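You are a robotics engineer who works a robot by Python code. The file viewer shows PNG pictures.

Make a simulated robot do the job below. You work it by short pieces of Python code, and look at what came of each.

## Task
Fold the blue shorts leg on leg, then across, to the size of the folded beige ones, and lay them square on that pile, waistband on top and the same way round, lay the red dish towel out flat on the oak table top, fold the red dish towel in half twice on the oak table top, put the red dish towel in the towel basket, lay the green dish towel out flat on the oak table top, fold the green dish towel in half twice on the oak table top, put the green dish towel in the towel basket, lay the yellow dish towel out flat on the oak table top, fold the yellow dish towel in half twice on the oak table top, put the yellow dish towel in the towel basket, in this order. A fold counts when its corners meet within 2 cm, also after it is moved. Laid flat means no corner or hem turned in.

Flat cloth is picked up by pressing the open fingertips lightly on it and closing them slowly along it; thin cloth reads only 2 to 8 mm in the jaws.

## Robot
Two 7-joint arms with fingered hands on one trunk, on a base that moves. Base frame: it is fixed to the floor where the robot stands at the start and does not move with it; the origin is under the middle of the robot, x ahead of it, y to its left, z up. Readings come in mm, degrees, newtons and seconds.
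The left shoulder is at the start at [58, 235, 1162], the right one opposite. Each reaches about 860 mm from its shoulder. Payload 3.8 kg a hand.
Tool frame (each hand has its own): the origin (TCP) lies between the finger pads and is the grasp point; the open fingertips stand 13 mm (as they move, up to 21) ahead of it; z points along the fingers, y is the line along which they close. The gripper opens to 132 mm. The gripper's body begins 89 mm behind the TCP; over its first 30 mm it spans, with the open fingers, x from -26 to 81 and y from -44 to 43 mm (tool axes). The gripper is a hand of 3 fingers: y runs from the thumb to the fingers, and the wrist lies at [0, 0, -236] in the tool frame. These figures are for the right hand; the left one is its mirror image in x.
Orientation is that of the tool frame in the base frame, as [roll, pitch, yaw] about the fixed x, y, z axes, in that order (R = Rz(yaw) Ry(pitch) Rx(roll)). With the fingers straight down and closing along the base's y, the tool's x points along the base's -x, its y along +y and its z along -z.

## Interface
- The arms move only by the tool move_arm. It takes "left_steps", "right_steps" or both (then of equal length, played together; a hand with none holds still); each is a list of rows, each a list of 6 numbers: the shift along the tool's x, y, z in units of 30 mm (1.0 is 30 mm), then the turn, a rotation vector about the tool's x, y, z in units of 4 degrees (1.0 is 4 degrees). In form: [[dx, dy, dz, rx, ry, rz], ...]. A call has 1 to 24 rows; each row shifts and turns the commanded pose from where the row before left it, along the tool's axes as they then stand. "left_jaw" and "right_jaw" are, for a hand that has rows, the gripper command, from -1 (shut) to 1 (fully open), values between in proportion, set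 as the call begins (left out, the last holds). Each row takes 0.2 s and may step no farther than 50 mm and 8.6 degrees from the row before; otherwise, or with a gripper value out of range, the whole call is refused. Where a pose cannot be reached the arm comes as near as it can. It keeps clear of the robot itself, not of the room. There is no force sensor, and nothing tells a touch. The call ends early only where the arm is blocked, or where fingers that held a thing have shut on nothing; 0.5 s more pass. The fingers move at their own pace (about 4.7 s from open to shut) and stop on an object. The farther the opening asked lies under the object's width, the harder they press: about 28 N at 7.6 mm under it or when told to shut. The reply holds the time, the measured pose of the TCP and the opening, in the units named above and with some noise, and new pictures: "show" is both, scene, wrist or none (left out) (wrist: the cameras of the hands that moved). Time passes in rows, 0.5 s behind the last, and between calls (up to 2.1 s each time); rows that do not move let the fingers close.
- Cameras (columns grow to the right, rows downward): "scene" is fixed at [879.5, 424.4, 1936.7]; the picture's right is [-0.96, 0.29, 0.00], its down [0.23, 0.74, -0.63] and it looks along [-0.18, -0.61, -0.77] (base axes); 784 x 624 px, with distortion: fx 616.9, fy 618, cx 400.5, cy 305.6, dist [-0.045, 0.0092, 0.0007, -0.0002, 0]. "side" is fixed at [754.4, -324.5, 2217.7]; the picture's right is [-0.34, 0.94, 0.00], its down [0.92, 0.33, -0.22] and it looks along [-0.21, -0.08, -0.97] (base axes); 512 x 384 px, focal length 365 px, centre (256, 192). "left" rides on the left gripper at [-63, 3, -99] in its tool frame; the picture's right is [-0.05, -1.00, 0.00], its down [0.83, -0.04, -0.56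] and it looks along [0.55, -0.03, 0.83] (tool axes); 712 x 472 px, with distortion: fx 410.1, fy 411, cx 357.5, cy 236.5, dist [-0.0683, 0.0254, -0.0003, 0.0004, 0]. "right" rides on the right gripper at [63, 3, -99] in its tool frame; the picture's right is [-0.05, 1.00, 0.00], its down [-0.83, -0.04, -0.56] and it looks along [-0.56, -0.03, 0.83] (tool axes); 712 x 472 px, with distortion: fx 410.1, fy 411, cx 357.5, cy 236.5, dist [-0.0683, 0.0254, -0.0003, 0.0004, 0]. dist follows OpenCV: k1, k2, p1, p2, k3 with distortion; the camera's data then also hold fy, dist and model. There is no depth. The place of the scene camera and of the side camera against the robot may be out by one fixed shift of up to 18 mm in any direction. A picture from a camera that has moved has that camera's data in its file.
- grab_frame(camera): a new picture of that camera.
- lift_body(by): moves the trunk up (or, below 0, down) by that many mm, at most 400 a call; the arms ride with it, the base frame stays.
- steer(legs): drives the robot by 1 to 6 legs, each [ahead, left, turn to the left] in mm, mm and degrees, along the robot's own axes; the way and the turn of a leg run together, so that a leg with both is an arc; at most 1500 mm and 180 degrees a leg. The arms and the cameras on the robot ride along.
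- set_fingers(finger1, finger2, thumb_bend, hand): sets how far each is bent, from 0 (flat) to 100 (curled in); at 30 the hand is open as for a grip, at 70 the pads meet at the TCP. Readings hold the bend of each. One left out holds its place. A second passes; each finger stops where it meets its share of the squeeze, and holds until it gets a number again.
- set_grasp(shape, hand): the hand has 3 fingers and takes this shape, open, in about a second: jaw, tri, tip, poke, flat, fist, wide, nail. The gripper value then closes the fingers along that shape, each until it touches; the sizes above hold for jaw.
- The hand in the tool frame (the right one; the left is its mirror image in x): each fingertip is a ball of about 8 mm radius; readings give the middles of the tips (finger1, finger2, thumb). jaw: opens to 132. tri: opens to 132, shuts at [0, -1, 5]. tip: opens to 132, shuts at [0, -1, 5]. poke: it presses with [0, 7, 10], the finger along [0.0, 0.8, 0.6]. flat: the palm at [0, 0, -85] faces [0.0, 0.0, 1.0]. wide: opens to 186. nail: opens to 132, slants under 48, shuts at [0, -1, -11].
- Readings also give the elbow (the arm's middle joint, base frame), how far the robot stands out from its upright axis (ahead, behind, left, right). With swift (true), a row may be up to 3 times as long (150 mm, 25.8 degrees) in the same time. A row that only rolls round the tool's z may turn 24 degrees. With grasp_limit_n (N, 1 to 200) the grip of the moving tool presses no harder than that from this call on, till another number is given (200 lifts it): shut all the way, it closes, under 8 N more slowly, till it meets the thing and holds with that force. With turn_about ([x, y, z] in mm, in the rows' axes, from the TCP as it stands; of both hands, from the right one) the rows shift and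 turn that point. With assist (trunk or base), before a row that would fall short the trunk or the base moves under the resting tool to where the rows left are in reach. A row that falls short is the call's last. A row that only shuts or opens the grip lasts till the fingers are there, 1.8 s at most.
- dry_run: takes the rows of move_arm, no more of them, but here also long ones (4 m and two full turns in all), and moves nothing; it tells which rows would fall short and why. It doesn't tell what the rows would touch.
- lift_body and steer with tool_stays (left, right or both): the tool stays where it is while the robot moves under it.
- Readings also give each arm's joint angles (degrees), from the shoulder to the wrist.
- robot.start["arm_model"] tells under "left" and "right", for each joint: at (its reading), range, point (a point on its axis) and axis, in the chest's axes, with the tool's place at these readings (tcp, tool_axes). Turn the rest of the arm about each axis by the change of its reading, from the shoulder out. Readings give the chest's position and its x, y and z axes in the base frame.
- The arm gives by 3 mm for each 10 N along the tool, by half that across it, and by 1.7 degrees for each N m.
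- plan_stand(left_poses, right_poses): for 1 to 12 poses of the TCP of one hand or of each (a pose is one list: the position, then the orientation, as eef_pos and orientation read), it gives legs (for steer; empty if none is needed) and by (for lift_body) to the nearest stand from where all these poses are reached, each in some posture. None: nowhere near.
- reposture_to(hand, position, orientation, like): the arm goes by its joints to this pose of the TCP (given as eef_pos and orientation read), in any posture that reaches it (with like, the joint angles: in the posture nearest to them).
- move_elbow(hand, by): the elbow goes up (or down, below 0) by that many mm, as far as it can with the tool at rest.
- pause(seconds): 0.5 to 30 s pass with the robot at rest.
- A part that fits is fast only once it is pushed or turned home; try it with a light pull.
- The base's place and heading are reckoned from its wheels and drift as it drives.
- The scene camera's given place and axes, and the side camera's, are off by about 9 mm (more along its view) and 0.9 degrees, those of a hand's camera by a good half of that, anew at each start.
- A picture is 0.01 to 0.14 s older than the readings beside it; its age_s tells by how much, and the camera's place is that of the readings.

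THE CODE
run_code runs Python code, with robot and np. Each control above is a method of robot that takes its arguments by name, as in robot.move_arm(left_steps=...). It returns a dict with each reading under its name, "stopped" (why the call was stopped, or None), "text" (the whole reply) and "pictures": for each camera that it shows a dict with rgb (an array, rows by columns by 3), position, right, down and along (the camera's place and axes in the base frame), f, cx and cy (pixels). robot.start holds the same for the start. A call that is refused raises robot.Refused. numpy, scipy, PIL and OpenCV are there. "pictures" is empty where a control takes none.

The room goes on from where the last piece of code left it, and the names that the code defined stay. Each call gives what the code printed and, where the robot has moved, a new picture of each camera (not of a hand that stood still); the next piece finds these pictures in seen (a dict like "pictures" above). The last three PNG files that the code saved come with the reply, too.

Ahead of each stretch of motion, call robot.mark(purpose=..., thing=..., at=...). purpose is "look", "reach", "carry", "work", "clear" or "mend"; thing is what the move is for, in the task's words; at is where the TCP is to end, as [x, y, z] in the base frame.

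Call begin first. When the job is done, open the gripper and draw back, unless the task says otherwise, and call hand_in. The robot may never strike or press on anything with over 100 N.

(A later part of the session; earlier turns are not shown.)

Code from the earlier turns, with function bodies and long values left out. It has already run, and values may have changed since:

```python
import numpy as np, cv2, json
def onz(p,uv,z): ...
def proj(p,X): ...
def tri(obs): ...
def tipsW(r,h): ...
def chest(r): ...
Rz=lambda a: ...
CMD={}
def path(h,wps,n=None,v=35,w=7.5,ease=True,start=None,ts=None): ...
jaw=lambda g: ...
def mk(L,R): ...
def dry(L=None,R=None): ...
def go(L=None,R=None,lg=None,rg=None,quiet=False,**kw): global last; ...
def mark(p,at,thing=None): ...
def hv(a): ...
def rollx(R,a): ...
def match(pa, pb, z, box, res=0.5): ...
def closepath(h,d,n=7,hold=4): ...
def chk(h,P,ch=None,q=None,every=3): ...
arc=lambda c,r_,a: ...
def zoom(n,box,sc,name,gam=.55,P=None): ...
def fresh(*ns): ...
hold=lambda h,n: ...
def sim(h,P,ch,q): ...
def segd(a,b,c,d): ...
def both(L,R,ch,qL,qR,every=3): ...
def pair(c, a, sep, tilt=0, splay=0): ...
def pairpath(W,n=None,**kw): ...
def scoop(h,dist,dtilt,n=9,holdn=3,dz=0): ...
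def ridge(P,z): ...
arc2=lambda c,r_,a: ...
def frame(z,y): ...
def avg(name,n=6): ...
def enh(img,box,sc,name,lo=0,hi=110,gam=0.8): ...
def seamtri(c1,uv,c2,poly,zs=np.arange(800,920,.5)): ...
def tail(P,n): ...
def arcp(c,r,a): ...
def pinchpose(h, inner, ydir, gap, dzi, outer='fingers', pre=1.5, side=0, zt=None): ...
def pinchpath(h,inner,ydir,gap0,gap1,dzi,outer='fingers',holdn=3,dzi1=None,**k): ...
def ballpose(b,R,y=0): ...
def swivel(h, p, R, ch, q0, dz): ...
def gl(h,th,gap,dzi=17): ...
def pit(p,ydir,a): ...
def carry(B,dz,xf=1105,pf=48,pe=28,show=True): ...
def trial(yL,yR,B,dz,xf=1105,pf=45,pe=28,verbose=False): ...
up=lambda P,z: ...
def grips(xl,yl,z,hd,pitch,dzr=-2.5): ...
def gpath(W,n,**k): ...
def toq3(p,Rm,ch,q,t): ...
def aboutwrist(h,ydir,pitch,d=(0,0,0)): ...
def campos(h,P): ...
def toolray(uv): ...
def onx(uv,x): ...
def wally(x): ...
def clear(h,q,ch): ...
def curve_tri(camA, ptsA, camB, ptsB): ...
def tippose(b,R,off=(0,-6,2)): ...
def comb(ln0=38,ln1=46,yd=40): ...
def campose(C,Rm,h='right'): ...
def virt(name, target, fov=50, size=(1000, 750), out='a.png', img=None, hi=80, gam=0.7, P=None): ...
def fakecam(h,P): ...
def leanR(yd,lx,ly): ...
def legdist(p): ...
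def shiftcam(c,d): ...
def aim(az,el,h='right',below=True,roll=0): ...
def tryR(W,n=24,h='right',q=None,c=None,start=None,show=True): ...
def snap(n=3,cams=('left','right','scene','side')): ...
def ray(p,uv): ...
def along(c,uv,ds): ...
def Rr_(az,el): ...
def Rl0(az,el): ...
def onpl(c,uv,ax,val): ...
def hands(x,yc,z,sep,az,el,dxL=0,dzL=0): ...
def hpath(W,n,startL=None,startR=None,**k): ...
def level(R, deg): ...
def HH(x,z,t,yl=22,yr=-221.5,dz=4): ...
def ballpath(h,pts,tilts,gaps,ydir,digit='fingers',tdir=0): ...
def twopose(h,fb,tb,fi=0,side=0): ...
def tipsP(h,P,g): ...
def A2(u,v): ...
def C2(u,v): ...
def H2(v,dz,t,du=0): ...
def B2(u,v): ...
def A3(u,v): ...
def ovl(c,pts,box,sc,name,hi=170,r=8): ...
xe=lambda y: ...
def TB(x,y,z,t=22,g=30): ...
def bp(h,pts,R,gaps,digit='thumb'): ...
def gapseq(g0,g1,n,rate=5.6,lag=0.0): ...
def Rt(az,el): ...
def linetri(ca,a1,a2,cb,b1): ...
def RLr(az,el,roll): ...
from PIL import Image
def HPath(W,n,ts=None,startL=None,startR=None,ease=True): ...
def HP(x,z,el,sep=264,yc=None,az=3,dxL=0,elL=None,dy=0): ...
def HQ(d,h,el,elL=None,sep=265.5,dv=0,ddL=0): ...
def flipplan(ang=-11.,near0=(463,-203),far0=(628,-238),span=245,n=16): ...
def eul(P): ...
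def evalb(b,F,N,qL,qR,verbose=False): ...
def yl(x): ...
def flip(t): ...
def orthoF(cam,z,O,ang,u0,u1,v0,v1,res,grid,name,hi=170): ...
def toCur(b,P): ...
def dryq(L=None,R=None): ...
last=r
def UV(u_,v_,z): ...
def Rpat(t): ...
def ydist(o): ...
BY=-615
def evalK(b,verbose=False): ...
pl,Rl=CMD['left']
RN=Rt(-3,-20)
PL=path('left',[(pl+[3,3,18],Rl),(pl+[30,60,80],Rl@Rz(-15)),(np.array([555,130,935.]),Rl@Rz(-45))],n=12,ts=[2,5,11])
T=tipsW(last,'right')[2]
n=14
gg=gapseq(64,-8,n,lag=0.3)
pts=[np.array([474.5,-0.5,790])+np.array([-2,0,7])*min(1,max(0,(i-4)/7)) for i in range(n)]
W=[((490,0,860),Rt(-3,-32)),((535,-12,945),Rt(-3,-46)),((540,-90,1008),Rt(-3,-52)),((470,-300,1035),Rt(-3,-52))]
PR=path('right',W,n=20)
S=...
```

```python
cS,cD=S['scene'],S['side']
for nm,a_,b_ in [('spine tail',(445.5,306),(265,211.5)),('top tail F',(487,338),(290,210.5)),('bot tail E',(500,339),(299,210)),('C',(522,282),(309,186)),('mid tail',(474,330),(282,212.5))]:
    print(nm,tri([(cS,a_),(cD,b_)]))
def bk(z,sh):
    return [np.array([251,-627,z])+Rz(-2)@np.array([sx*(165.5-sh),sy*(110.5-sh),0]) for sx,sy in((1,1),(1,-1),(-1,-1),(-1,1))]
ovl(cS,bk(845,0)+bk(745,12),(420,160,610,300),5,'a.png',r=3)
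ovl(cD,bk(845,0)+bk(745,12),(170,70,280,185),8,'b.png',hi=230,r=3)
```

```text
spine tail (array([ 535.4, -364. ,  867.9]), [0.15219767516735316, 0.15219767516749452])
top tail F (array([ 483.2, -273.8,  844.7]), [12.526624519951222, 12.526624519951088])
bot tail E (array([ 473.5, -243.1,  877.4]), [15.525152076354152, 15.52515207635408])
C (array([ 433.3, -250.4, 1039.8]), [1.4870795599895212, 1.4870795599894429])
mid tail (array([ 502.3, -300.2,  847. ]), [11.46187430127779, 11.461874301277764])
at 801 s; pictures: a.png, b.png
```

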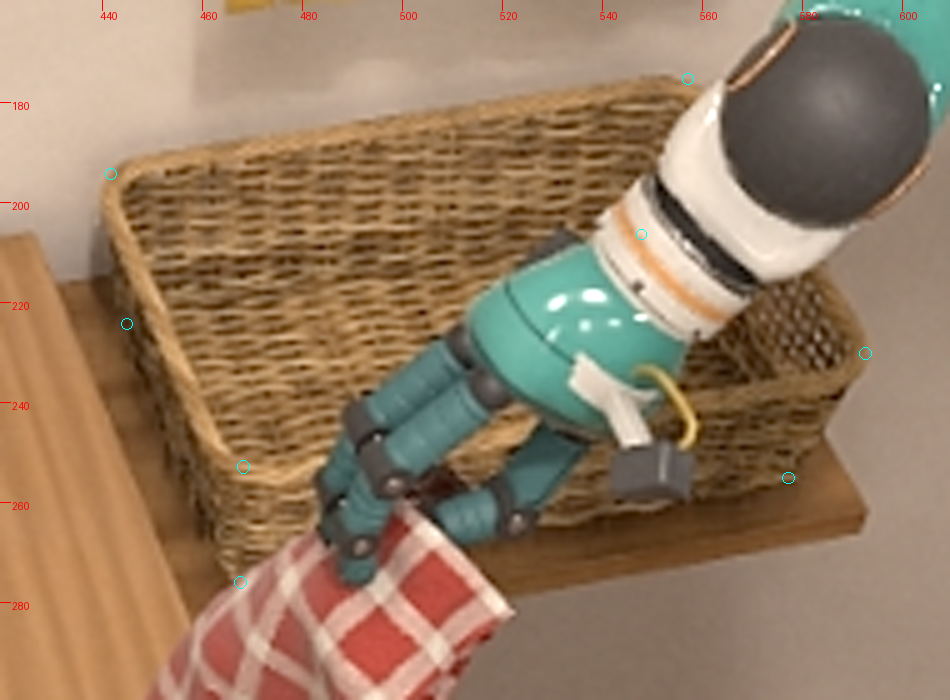

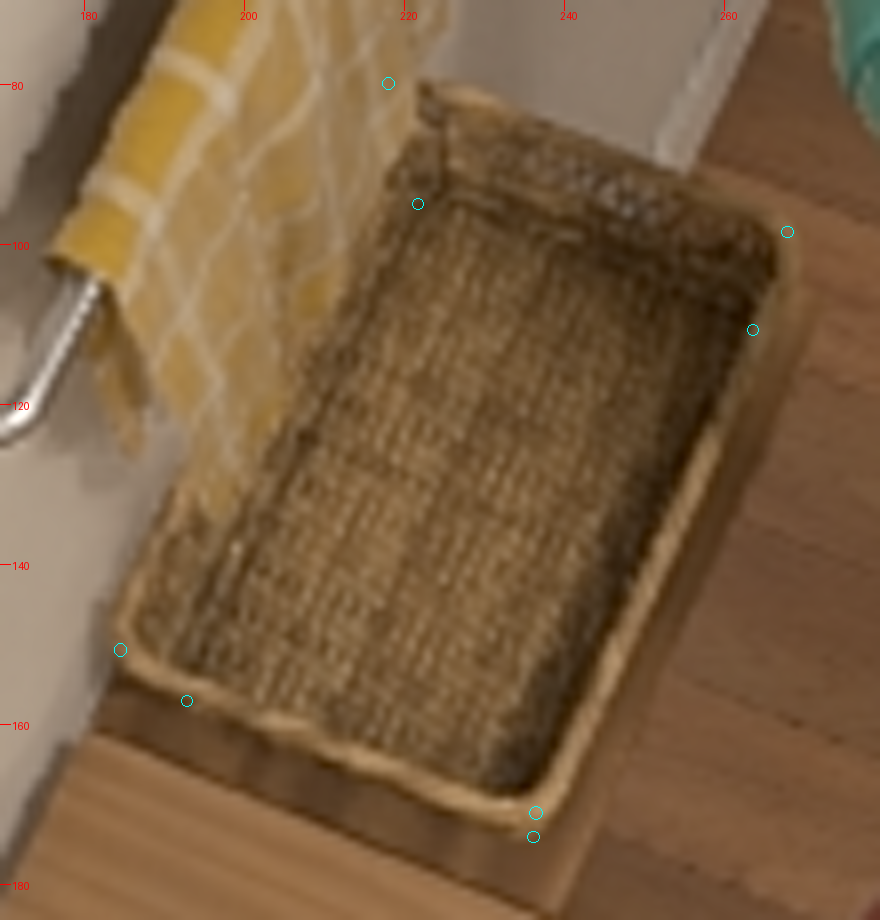

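```python
W=[((440,-520,1035),Rt(-3,-52)),((418,-612,1020),Rt(-3,-52)),((388,-616,992),Rt(-3,-53)),((345,-616,942),Rt(-2,-55))]
PR=path('right',W,n=17,ts=[6,9.5,12,15.5])
ch=chest(last); o=sim('right',PR,ch,np.array(last['right_joint angles']))
print([ (clear('right',x[1],ch),round(ydist(x))) for x in o[5::3]], o[-1][1].round(), o[-1][2].round())
if dry(None,PR):
    go(None,PR)
    print(last['right_fingertips'])
    S=snap(3,['right','side','scene'])
    enh(S['scene']['rgb'],(420,120,610,300),5,'a.png',0,170,0.8)
    enh(S['side']['rgb'],(170,70,280,185),8,'b.png',0,230,0.8)
```

```text
[((123, 190, 235), 134), ((66, 185, 141), 56), ((39, 178, 116), 31), ((44, 171, 112), 30)] [ 78.  82. -62.  82. 100. -50. -10.] [ -78. -532. 1163.]
every row is in reach
t 804.4 stopped None base [-34.8, 29.5, -28.5] chest [-20.5, 21.0, 1145.9] trunk [-442.0, 40.0]
  left [555.8, 129.5, 934.4] [180.0, 0.1, 133.1] gap 36.7 q [ 82.  87. -63. 103. -84.  86. -73.] el [ 400.  385. 1188.]
  right [345.7, -616.0, 941.0] [145.1, -0.3, 88.1] gap 0.0 q [ 77.  82. -62.  82. 100. -50. -11.] el [ -76. -532. 1160.]
  err right [ 0.7  0.  -1. ] [0.3 0.1 0.1] gap 0.0 tipz [940.6 939.3 930. ]
[[12.1, 6.3, 4.9], [-11.6, 5.4, 5.8], [-0.5, -11.0, 5.7]]
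at 805 s; pictures: scene, right, side, a.png, b.png
```

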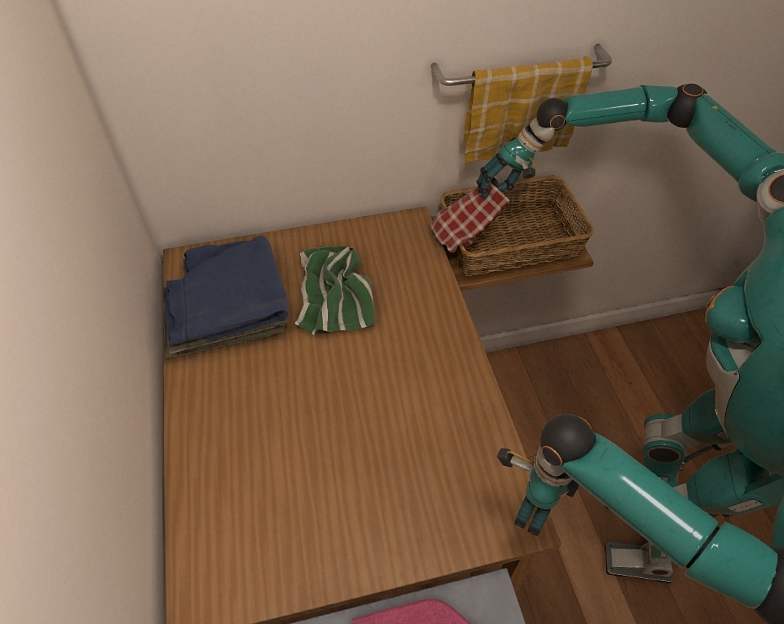

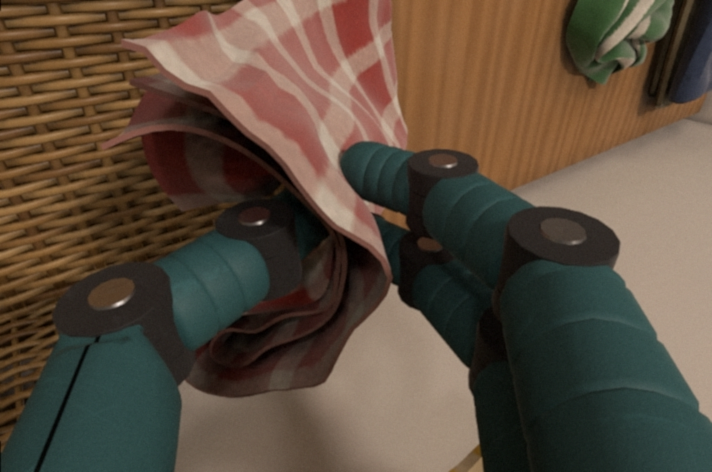

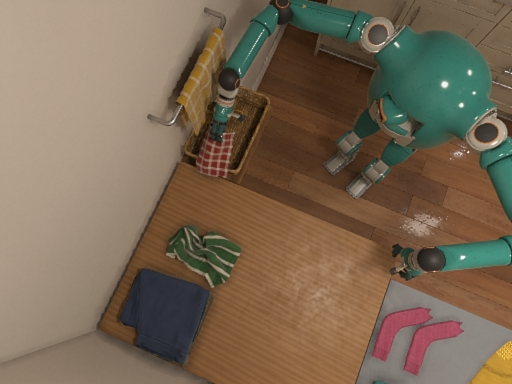

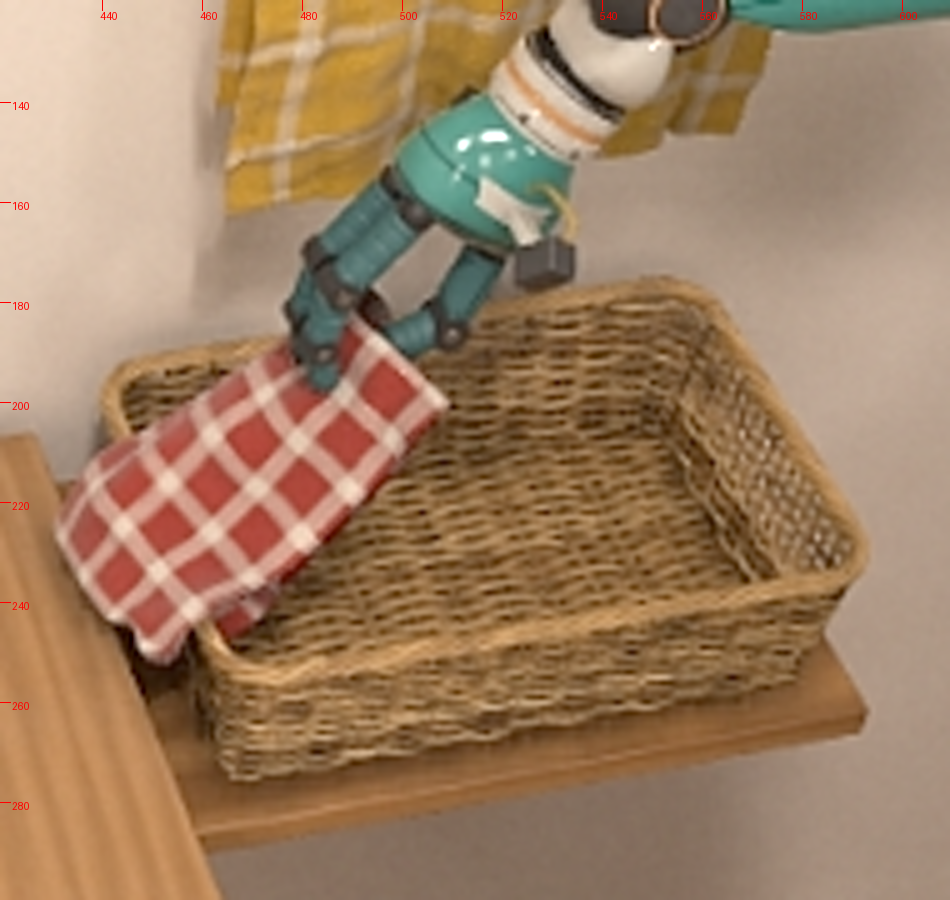

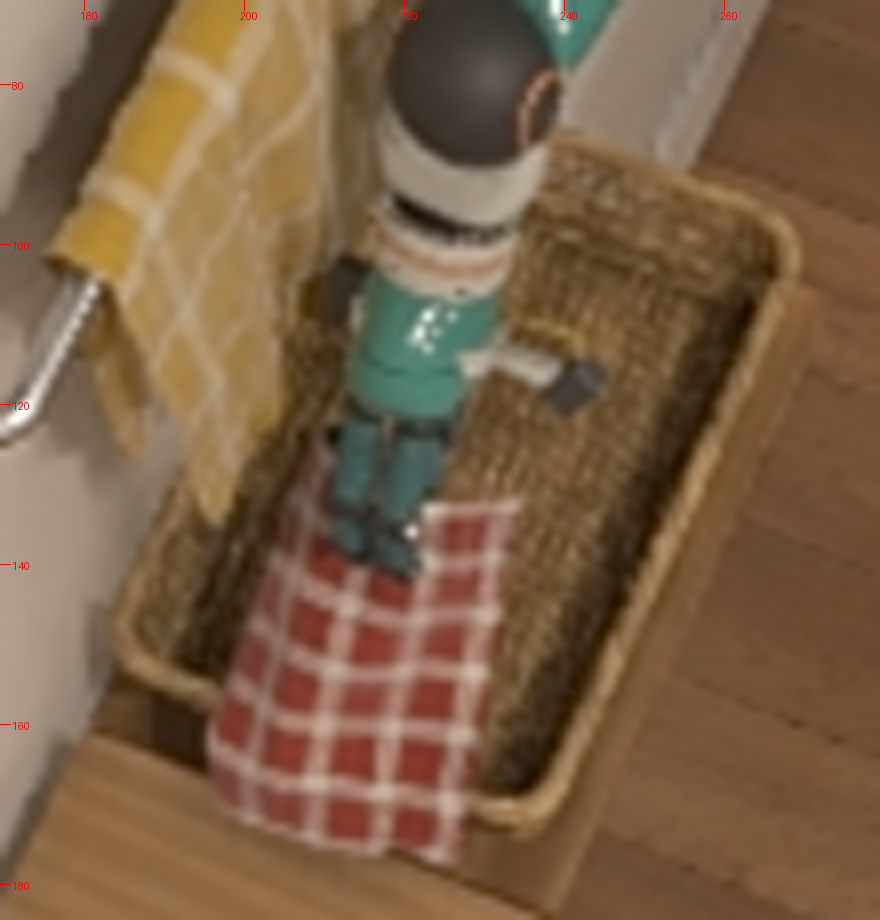

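```python
W=[((305,-617,890),Rt(-2,-56)),((268,-617,838),Rt(-2,-57)),((235,-616,802),Rt(-2,-58))]
PR=path('right',W,n=12)
go(None,PR)
S=snap(3,['right','side','scene'])
enh(S['scene']['rgb'],(420,140,610,300),5,'a.png',0,170,0.8)
enh(S['side']['rgb'],(170,70,280,185),8,'b.png',0,230,0.8)
```

```text
t 807.9 stopped None base [-34.8, 29.5, -28.5] chest [-20.7, 21.0, 1145.9] trunk [-442.0, 40.0]
  left [555.7, 129.5, 934.4] [180.0, 0.1, 133.1] gap 36.7 q [ 82.  87. -63. 103. -84.  86. -73.] el [ 400.  385. 1188.]
  right [235.7, -615.3, 801.3] [147.9, -0.2, 88.1] gap 0.0 q [ 57.  89. -65.  91. 102. -31. -17.] el [-142. -529. 1140.]
  err right [ 0.7  0.7 -0.7] [ 0.2 -0.1  0.1] gap 0.0 tipz [800.5 799.2 790.6]
at 808 s; pictures: scene, right, side, a.png, b.png
```

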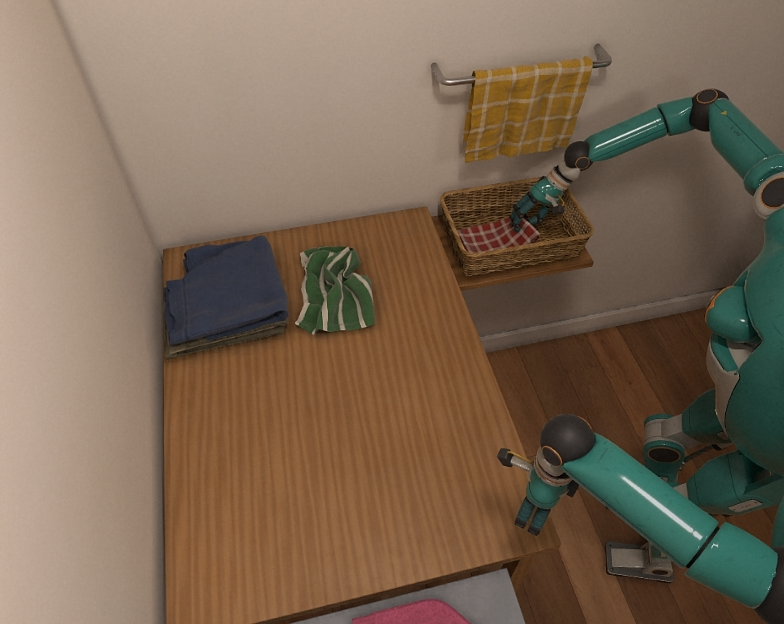

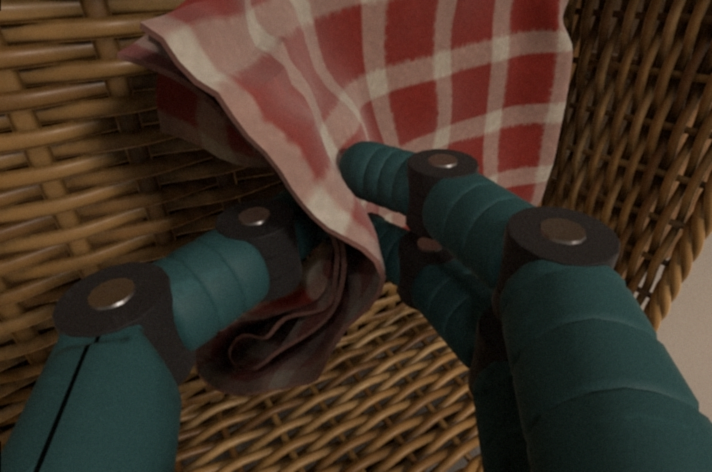

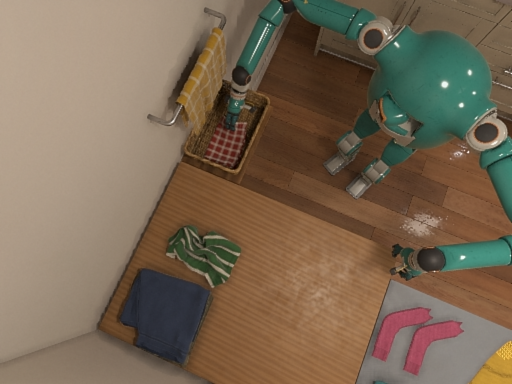

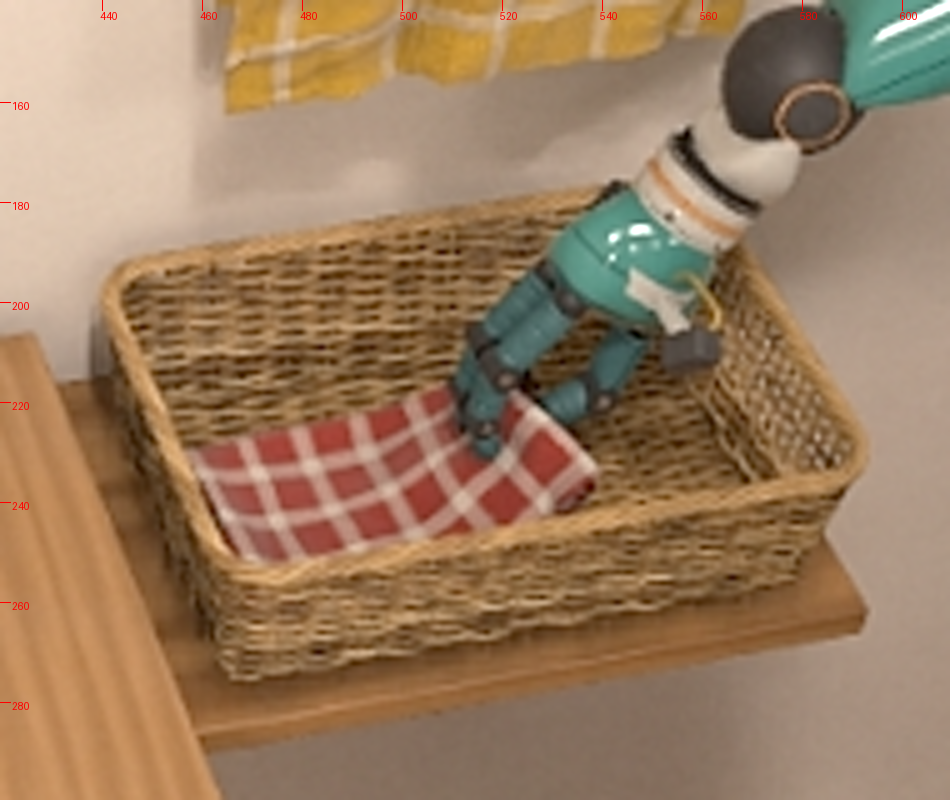

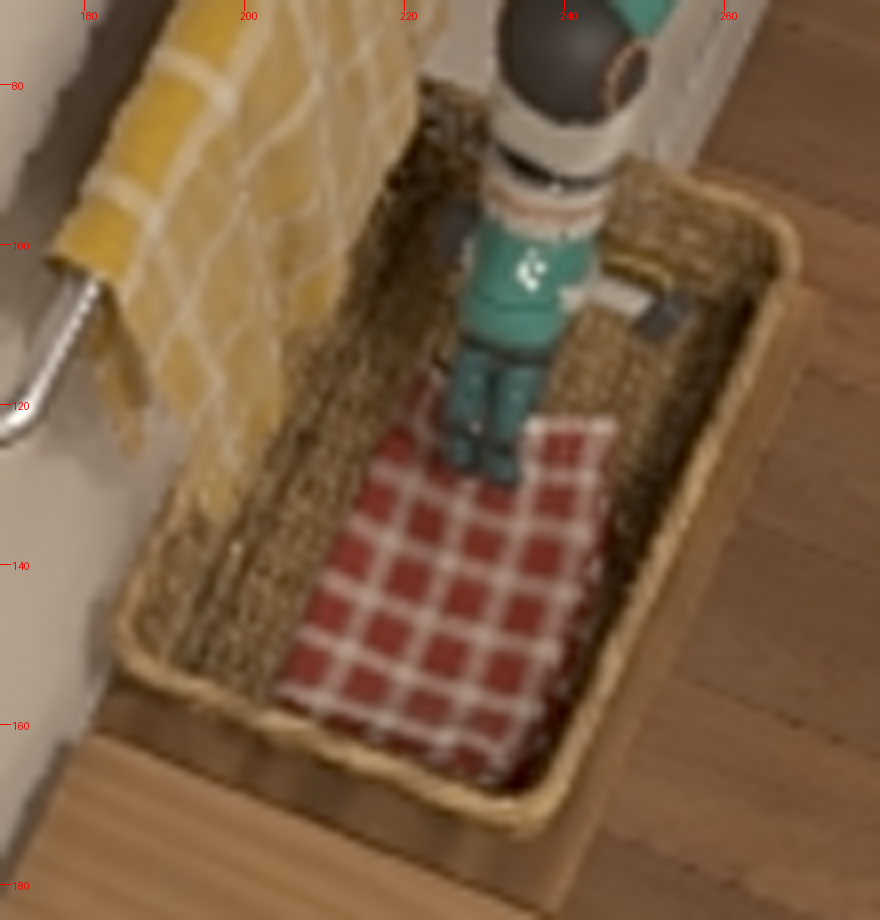

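```python
cR,cS,cD=S['right'],S['scene'],S['side']
for nm,a_,b_,c_ in [('j4s6',(481.5,232.5),(215.5,144.5),(440,137)),('j5s6',(470,235),(212.7,151),(493,120)),('j4s7',(485.5,241),(223.3,147.7),(441,66)),('j5s7',(474.5,244),(220.5,154),(502,53))]:
    print(nm,tri([(cS,a_),(cD,b_)]),tri([(cR,c_),(cD,b_)]),tri([(cR,c_),(cS,a_)]))
for z in (745,755,765):
    P_=[onz(cR,p,z) for p in [(440,137),(493,120),(441,66),(502,53),(375,80)]]
    print(z,np.linalg.norm(P_[0]-P_[1]),np.linalg.norm(P_[0]-P_[2]),np.linalg.norm(P_[1]-P_[3]),np.linalg.norm(P_[2]-P_[3]),P_[0].round())
```

```text
j4s6 (array([ 321.7, -658.8,  759.9]), [0.8970910026914705, 0.8970910026913291]) (array([ 320.5, -646.8,  743. ]), [15.865373451614525, 15.865373451614534]) (array([ 321.5, -641. ,  755.5]), [16.560241832978324, 16.5602418329783])
j5s6 (array([ 353. , -659.9,  758.2]), [2.024024125077967, 2.024024125078]) (array([ 352.5, -645.1,  748. ]), [16.72015332452693, 16.720153324527153]) (array([ 355.6, -640.2,  756.2]), [16.190079733178003, 16.19007973317787])
j4s7 (array([ 324.9, -622.2,  763.8]), [1.002010484455512, 1.002010484455608]) (array([ 319.9, -611.4,  744.3]), [14.479432905086531, 14.479432905086579]) (array([ 320.8, -608.2,  756.3]), [16.585055183214063, 16.585055183214184])
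j5s7 (array([ 353.9, -624.4,  758.7]), [1.766861816361052, 1.7668618163611163]) (array([ 351.6, -610.3,  750.6]), [15.110355924793366, 15.11035592479327]) (array([ 354.7, -606.5,  757.5]), [14.825326726004633, 14.825326726004572])
745 35.53155993451815 32.472840976057064 32.229328549281924 37.793203008215634 [ 318. -629.  745.]
755 33.012752833635645 30.170864294282914 29.944614290853153 35.114069632770814 [ 309. -623.  755.]
765 30.493945732753186 27.86888761250899 27.65990003242461 32.43493625732599 [ 300. -618.  765.]
at 808 s; pictures: none, as the robot has not moved
```

```python
PR=path('right',[((224,-619,773),Rt(-2,-58))],n=4)
go(None,PR)
n1,n2=6,6
gg=np.r_[gapseq(0,26,n1,lag=0.3),[26]*n2]
s1=np.cumsum(np.r_[.5,np.ones(n1-1)]);s1/=s1[-1]
s2=np.cumsum(np.r_[np.ones(n2-1),.5]);s2/=s2[-1]
p,R=CMD['right']; b=p+R@np.array([0,-8.3,4.6]); print(b)
els=np.r_[-58-20*s1,-78-6*s2]
pts=[b+np.array([-8,0,762-b[2]])*k for k in s1]; pts+=[pts[-1]+np.array([-50,1,0])*k for k in s2]
PR=bp('right',pts,[Rt(-2,e) for e in els],gg)
print(tipsP('right',PR[-1],26).round())
ch=chest(last); o=sim('right',PR,ch,np.array(last['right_joint angles'])); print([(round(x[0]),clear('right',x[1],ch),round(ydist(x))) for x in o[::4]],o[-1][1].round())
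if dry(None,PR):
    mark('clear',list(PR[-1][0].round()))
    go(None,PR,rg=26)
    S=snap(3,['right','side','scene'])
    enh(S['scene']['rgb'],(420,140,610,300),5,'a.png',0,170,0.8)
    enh(S['side']['rgb'],(170,70,280,185),8,'b.png',0,230,0.8)
    enh(S['right']['rgb'],(150,0,712,472),1.8,'c.png',0,120,0.7)
```

```text
t 809.2 stopped None base [-34.8, 29.5, -28.5] chest [-20.7, 21.1, 1145.9] trunk [-442.0, 40.0]
  left [555.7, 129.5, 934.4] [180.0, 0.1, 133.1] gap 36.7 q [ 82.  87. -63. 103. -84.  86. -73.] el [ 400.  385. 1188.]
  right [225.3, -618.8, 772.1] [147.9, -0.1, 88.1] gap 0.0 q [ 54.  87. -65.  88. 103. -28. -21.] el [-142. -529. 1125.]
  err right [ 1.3  0.2 -0.9] [ 0.1 -0.1  0.1] gap 0.0 tipz [771.3 770.  761.4]
[ 219.4 -618.8  764.7]
[[ 204. -607.  766.]
 [ 203. -631.  766.]
 [ 161. -618.  762.]]
[(0, (140, 168, 101), 27), (0, (123, 169, 102), 25), (0, (120, 169, 102), 24)] [ 67.  82. -72.  83.  94. -59. -11.]
every row is in reach
t 811.9 stopped None base [-34.8, 29.5, -28.5] chest [-21.1, 21.3, 1146.5] trunk [-442.0, 40.0]
  left [555.8, 129.5, 934.3] [180.0, 0.1, 133.1] gap 36.7 q [ 81.  87. -63. 103. -84.  86. -73.] el [ 400.  385. 1188.]
  right [183.1, -618.5, 768.0] [174.1, 0.1, 88.1] gap 27.3 q [ 68.  82. -74.  83.  94. -58. -11.] el [ -97. -532. 1132.]
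  err right [ 1.   0.1 -0.8] [-0.1  0.1  0.1] gap 27.3 tipz [765.3 765.  761.8]
at 812 s; pictures: scene, right, side, a.png, b.png, c.png
```

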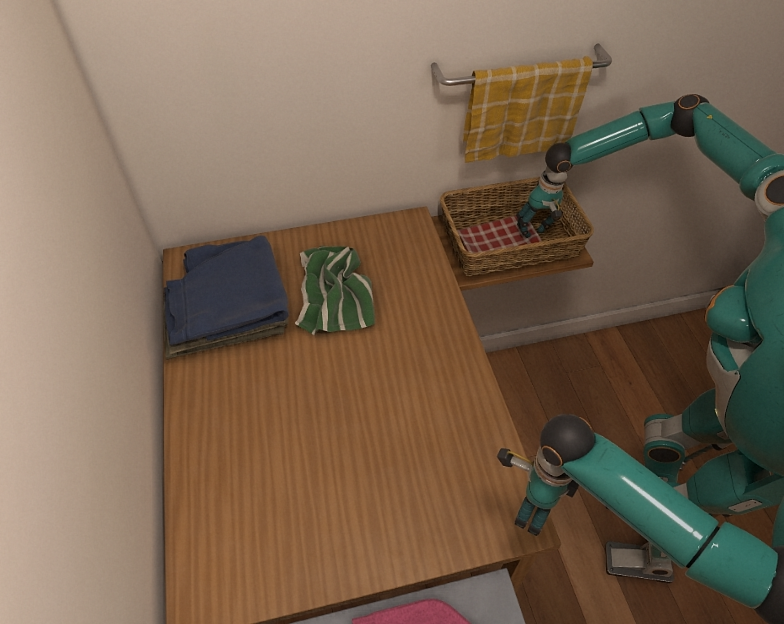

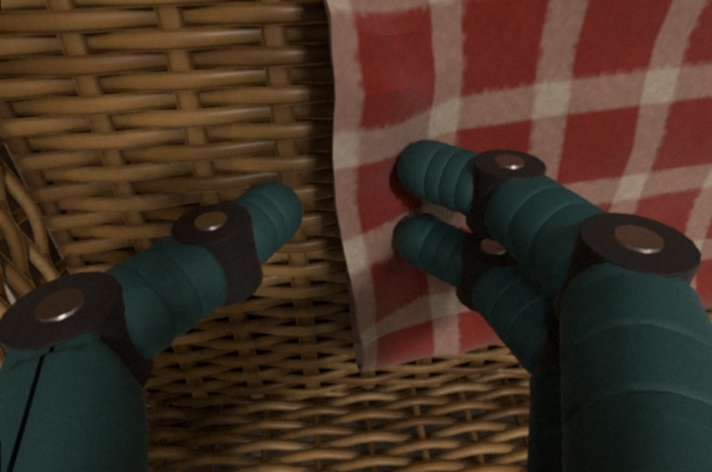

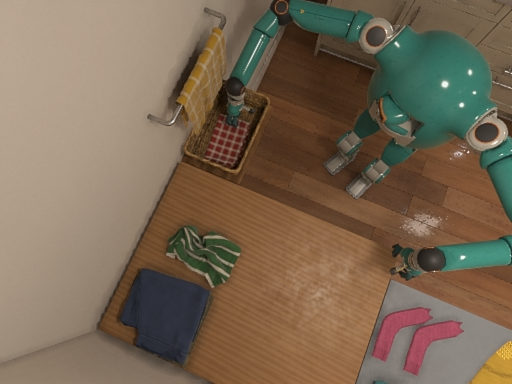

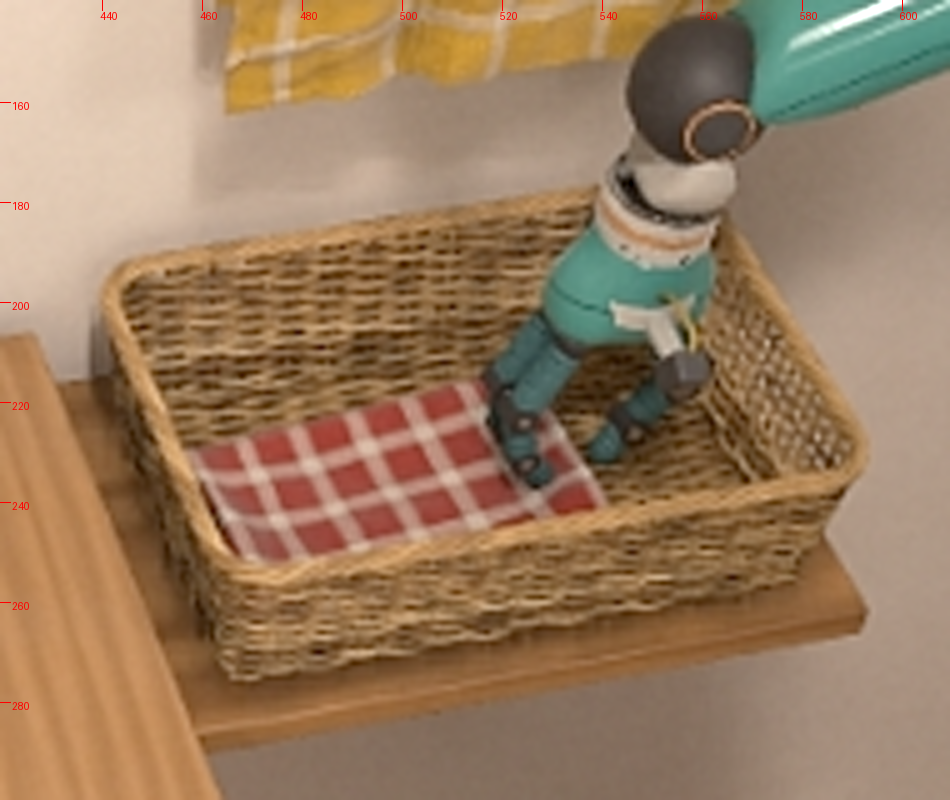

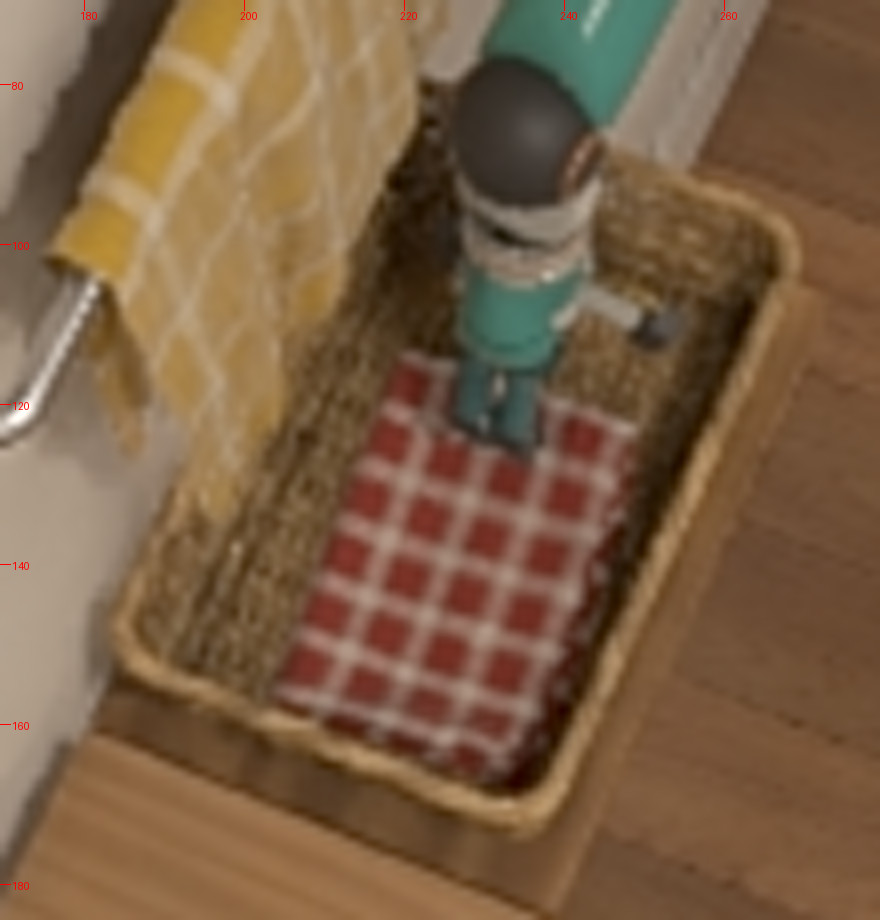

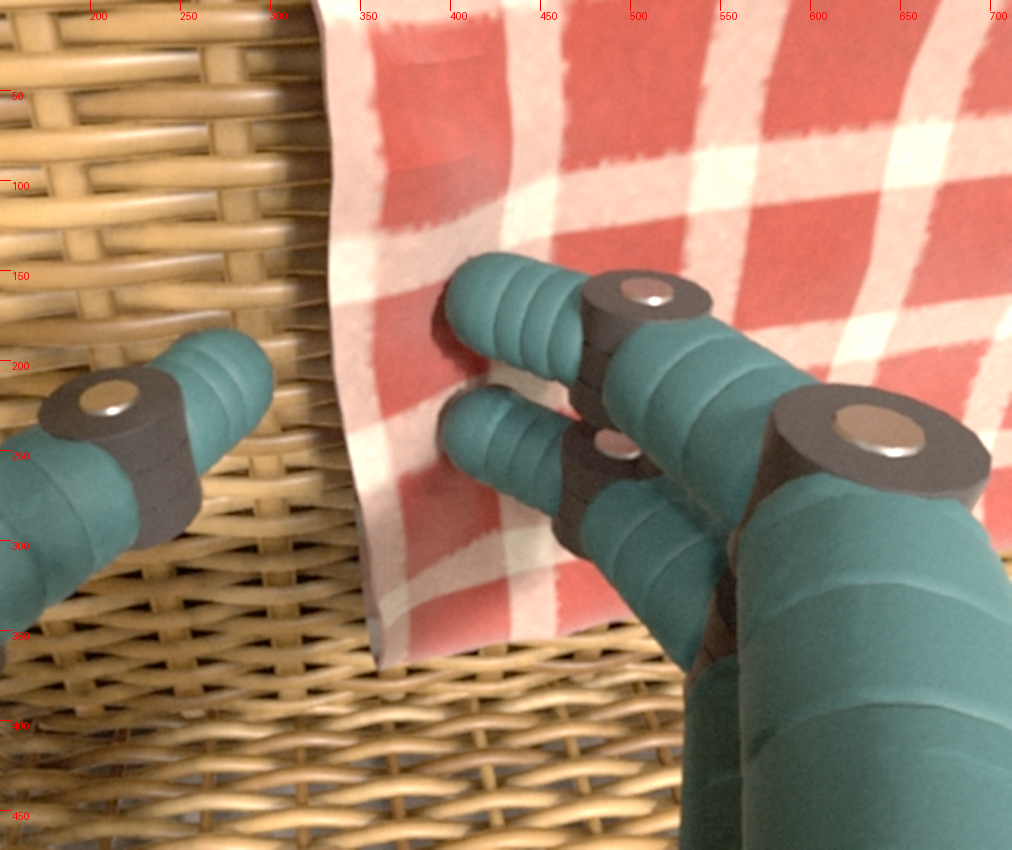

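```python
p,R=CMD['right']
PR=path('right',[(p+[-2,2,25],R),((165,-572,862),Rt(-2,-80))],n=6)
go(None,PR)
S=snap(5,['right','side','scene'])
enh(S['right']['rgb'],(280,0,712,260),2.5,'a.png',0,120,0.7)
enh(S['side']['rgb'],(195,105,265,175),12,'b.png',0,200,0.8)
```

```text
t 813.5 stopped None base [-34.8, 29.5, -28.5] chest [-21.2, 21.2, 1146.5] trunk [-442.0, 40.0]
  left [555.6, 129.4, 934.2] [180.0, 0.1, 133.1] gap 36.7 q [ 81.  87. -63. 103. -84.  86. -73.] el [ 400.  385. 1188.]
  right [166.5, -572.4, 861.7] [170.2, 0.2, 88.1] gap 27.3 q [ 70.  96. -68. 104.  96. -60.  -1.] el [-153. -524. 1192.]
  err right [ 1.5 -0.4 -0.3] [-0.2  0.2  0.1] gap 27.3 tipz [860.4 860.1 854.1]
at 814 s; pictures: scene, right, side, a.png, b.png
```

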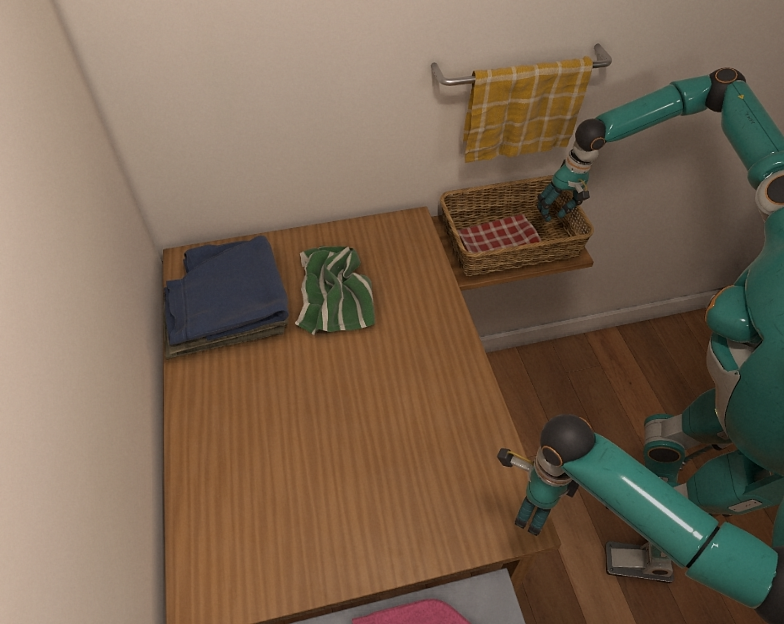

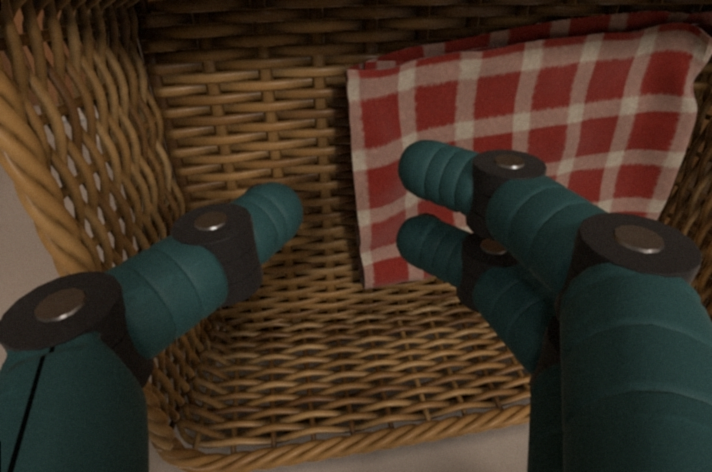

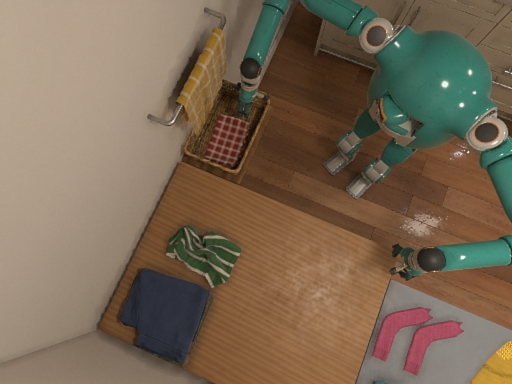

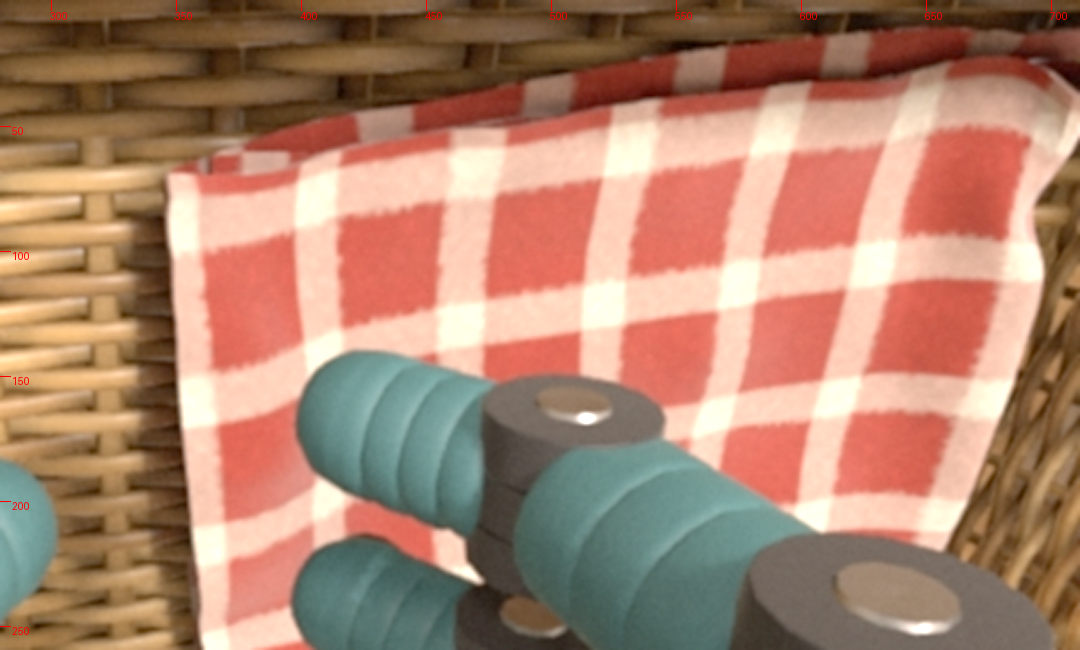

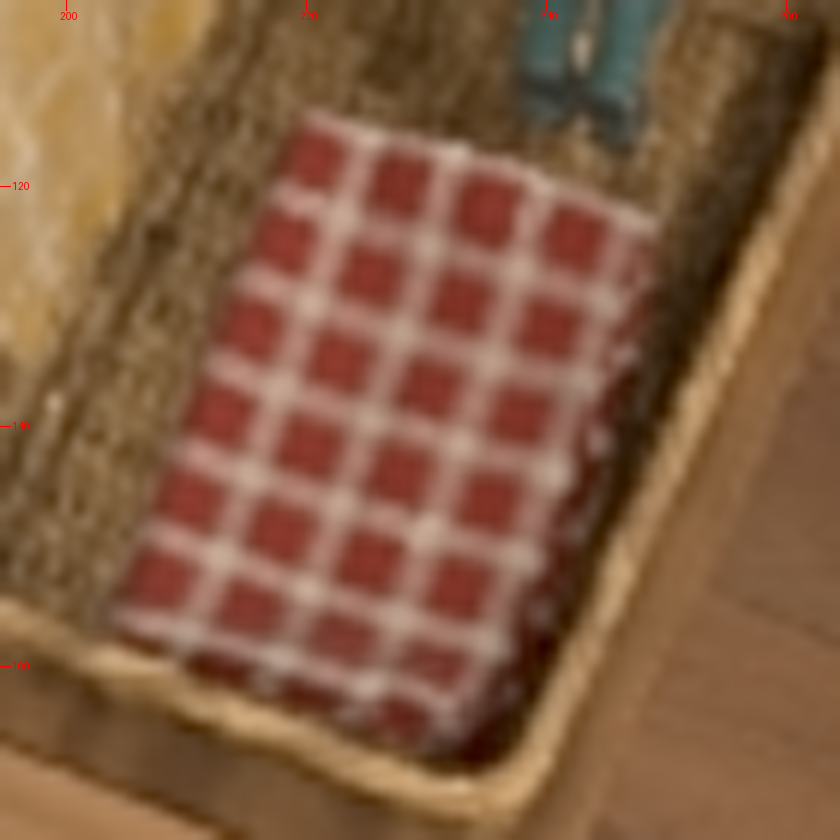

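```python
S=snap(10,['right','side','scene'])
enh(S['right']['rgb'],(325,30,465,120),8,'a.png',0,110,0.6)
enh(S['right']['rgb'],(560,0,712,90),7,'b.png',0,110,0.6)
enh(S['side']['rgb'],(225,112,260,172),16,'c.png',0,170,0.6)
```

```text
at 814 s; pictures: a.png, b.png, c.png
```

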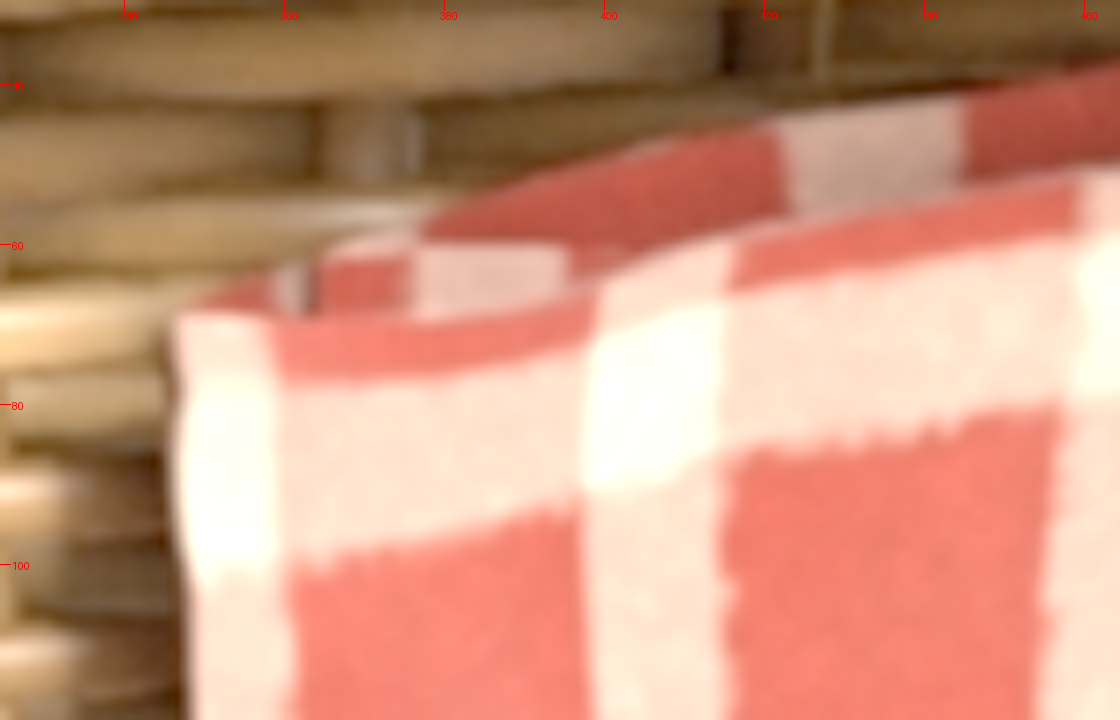

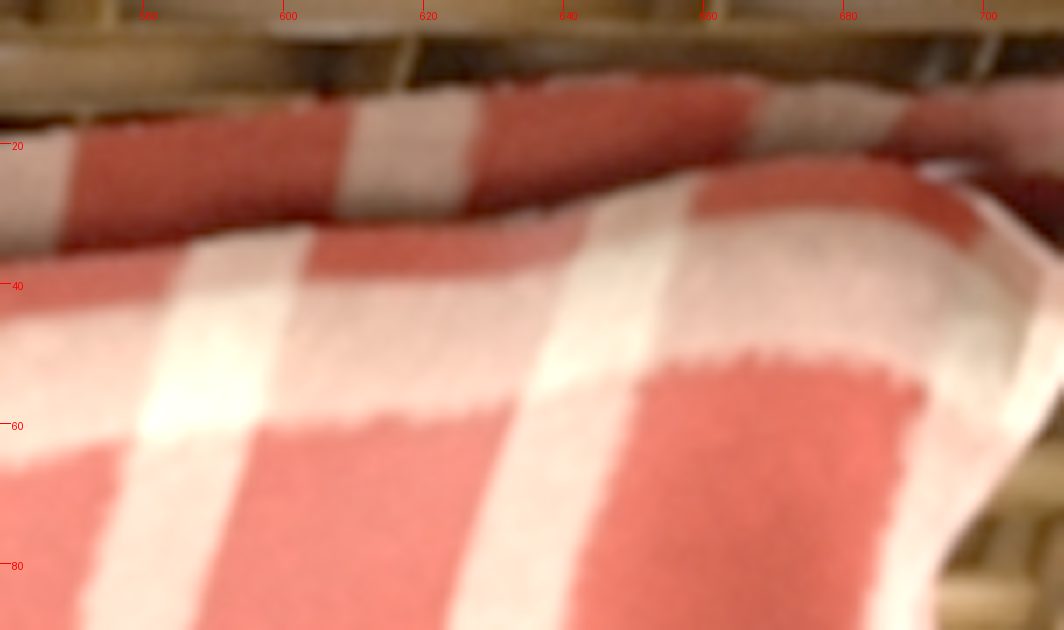

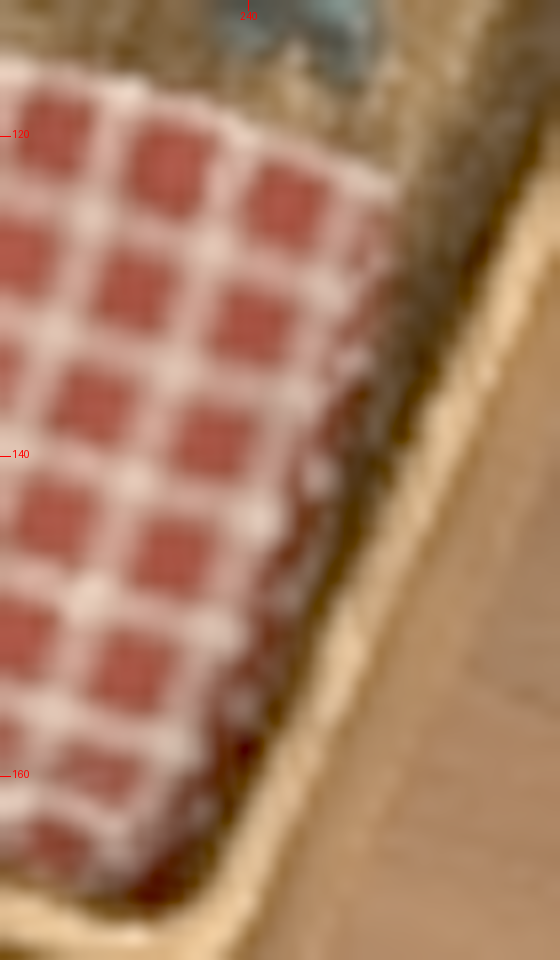

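```python
RLk=aim(-2,-60,'right',below=True)
mark('look',[165,-590,848])
PR=path('right',[((165,-590,848),RLk)],n=13)
ch=chest(last); o=sim('right',PR,ch,np.array(last['right_joint angles'])); print([(round(x[0]),clear('right',x[1],ch),round(ydist(x))) for x in o[::4]],o[-1][1].round())
print([ (P[0]+P[1]@np.array([81,3,-88])).round().tolist() for P in PR[::3]])
if dry(None,PR):
    go(None,PR)
    S=snap(8,['right'])
    Image.fromarray(np.rot90((np.clip(S['right']['rgb']/110,0,1)**.6*255).astype(np.uint8),2)).resize((1424,944),Image.LANCZOS).save('a.png')
```

```text
[(0, (100, 173, 149), 73), (0, (110, 177, 155), 76), (0, (115, 182, 147), 70), (0, (115, 184, 128), 58)] [  59.  105.  -71.  107.  106.  -28. -106.]
[[150.0, -490.0, 947.0], [114.0, -496.0, 930.0], [82.0, -517.0, 912.0], [60.0, -550.0, 895.0], [51.0, -583.0, 884.0]]
every row is in reach
t 817.2 stopped None base [-34.8, 29.5, -28.5] chest [-21.2, 21.3, 1146.5] trunk [-442.0, 40.0]
  left [555.6, 129.4, 934.4] [180.0, 0.1, 133.1] gap 36.7 q [ 82.  87. -63. 103. -84.  86. -73.] el [ 400.  385. 1188.]
  right [165.5, -589.9, 846.5] [-179.7, 30.1, 178.2] gap 27.3 q [  56.  104.  -68.  107.  105.  -28. -105.] el [-196. -511. 1209.]
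  err right [ 0.5  0.1 -1.5] [-0.3 -0.1  0. ] gap 27.3 tipz [836.2 847.9 843.1]
at 817 s; pictures: scene, right, side, a.png
```

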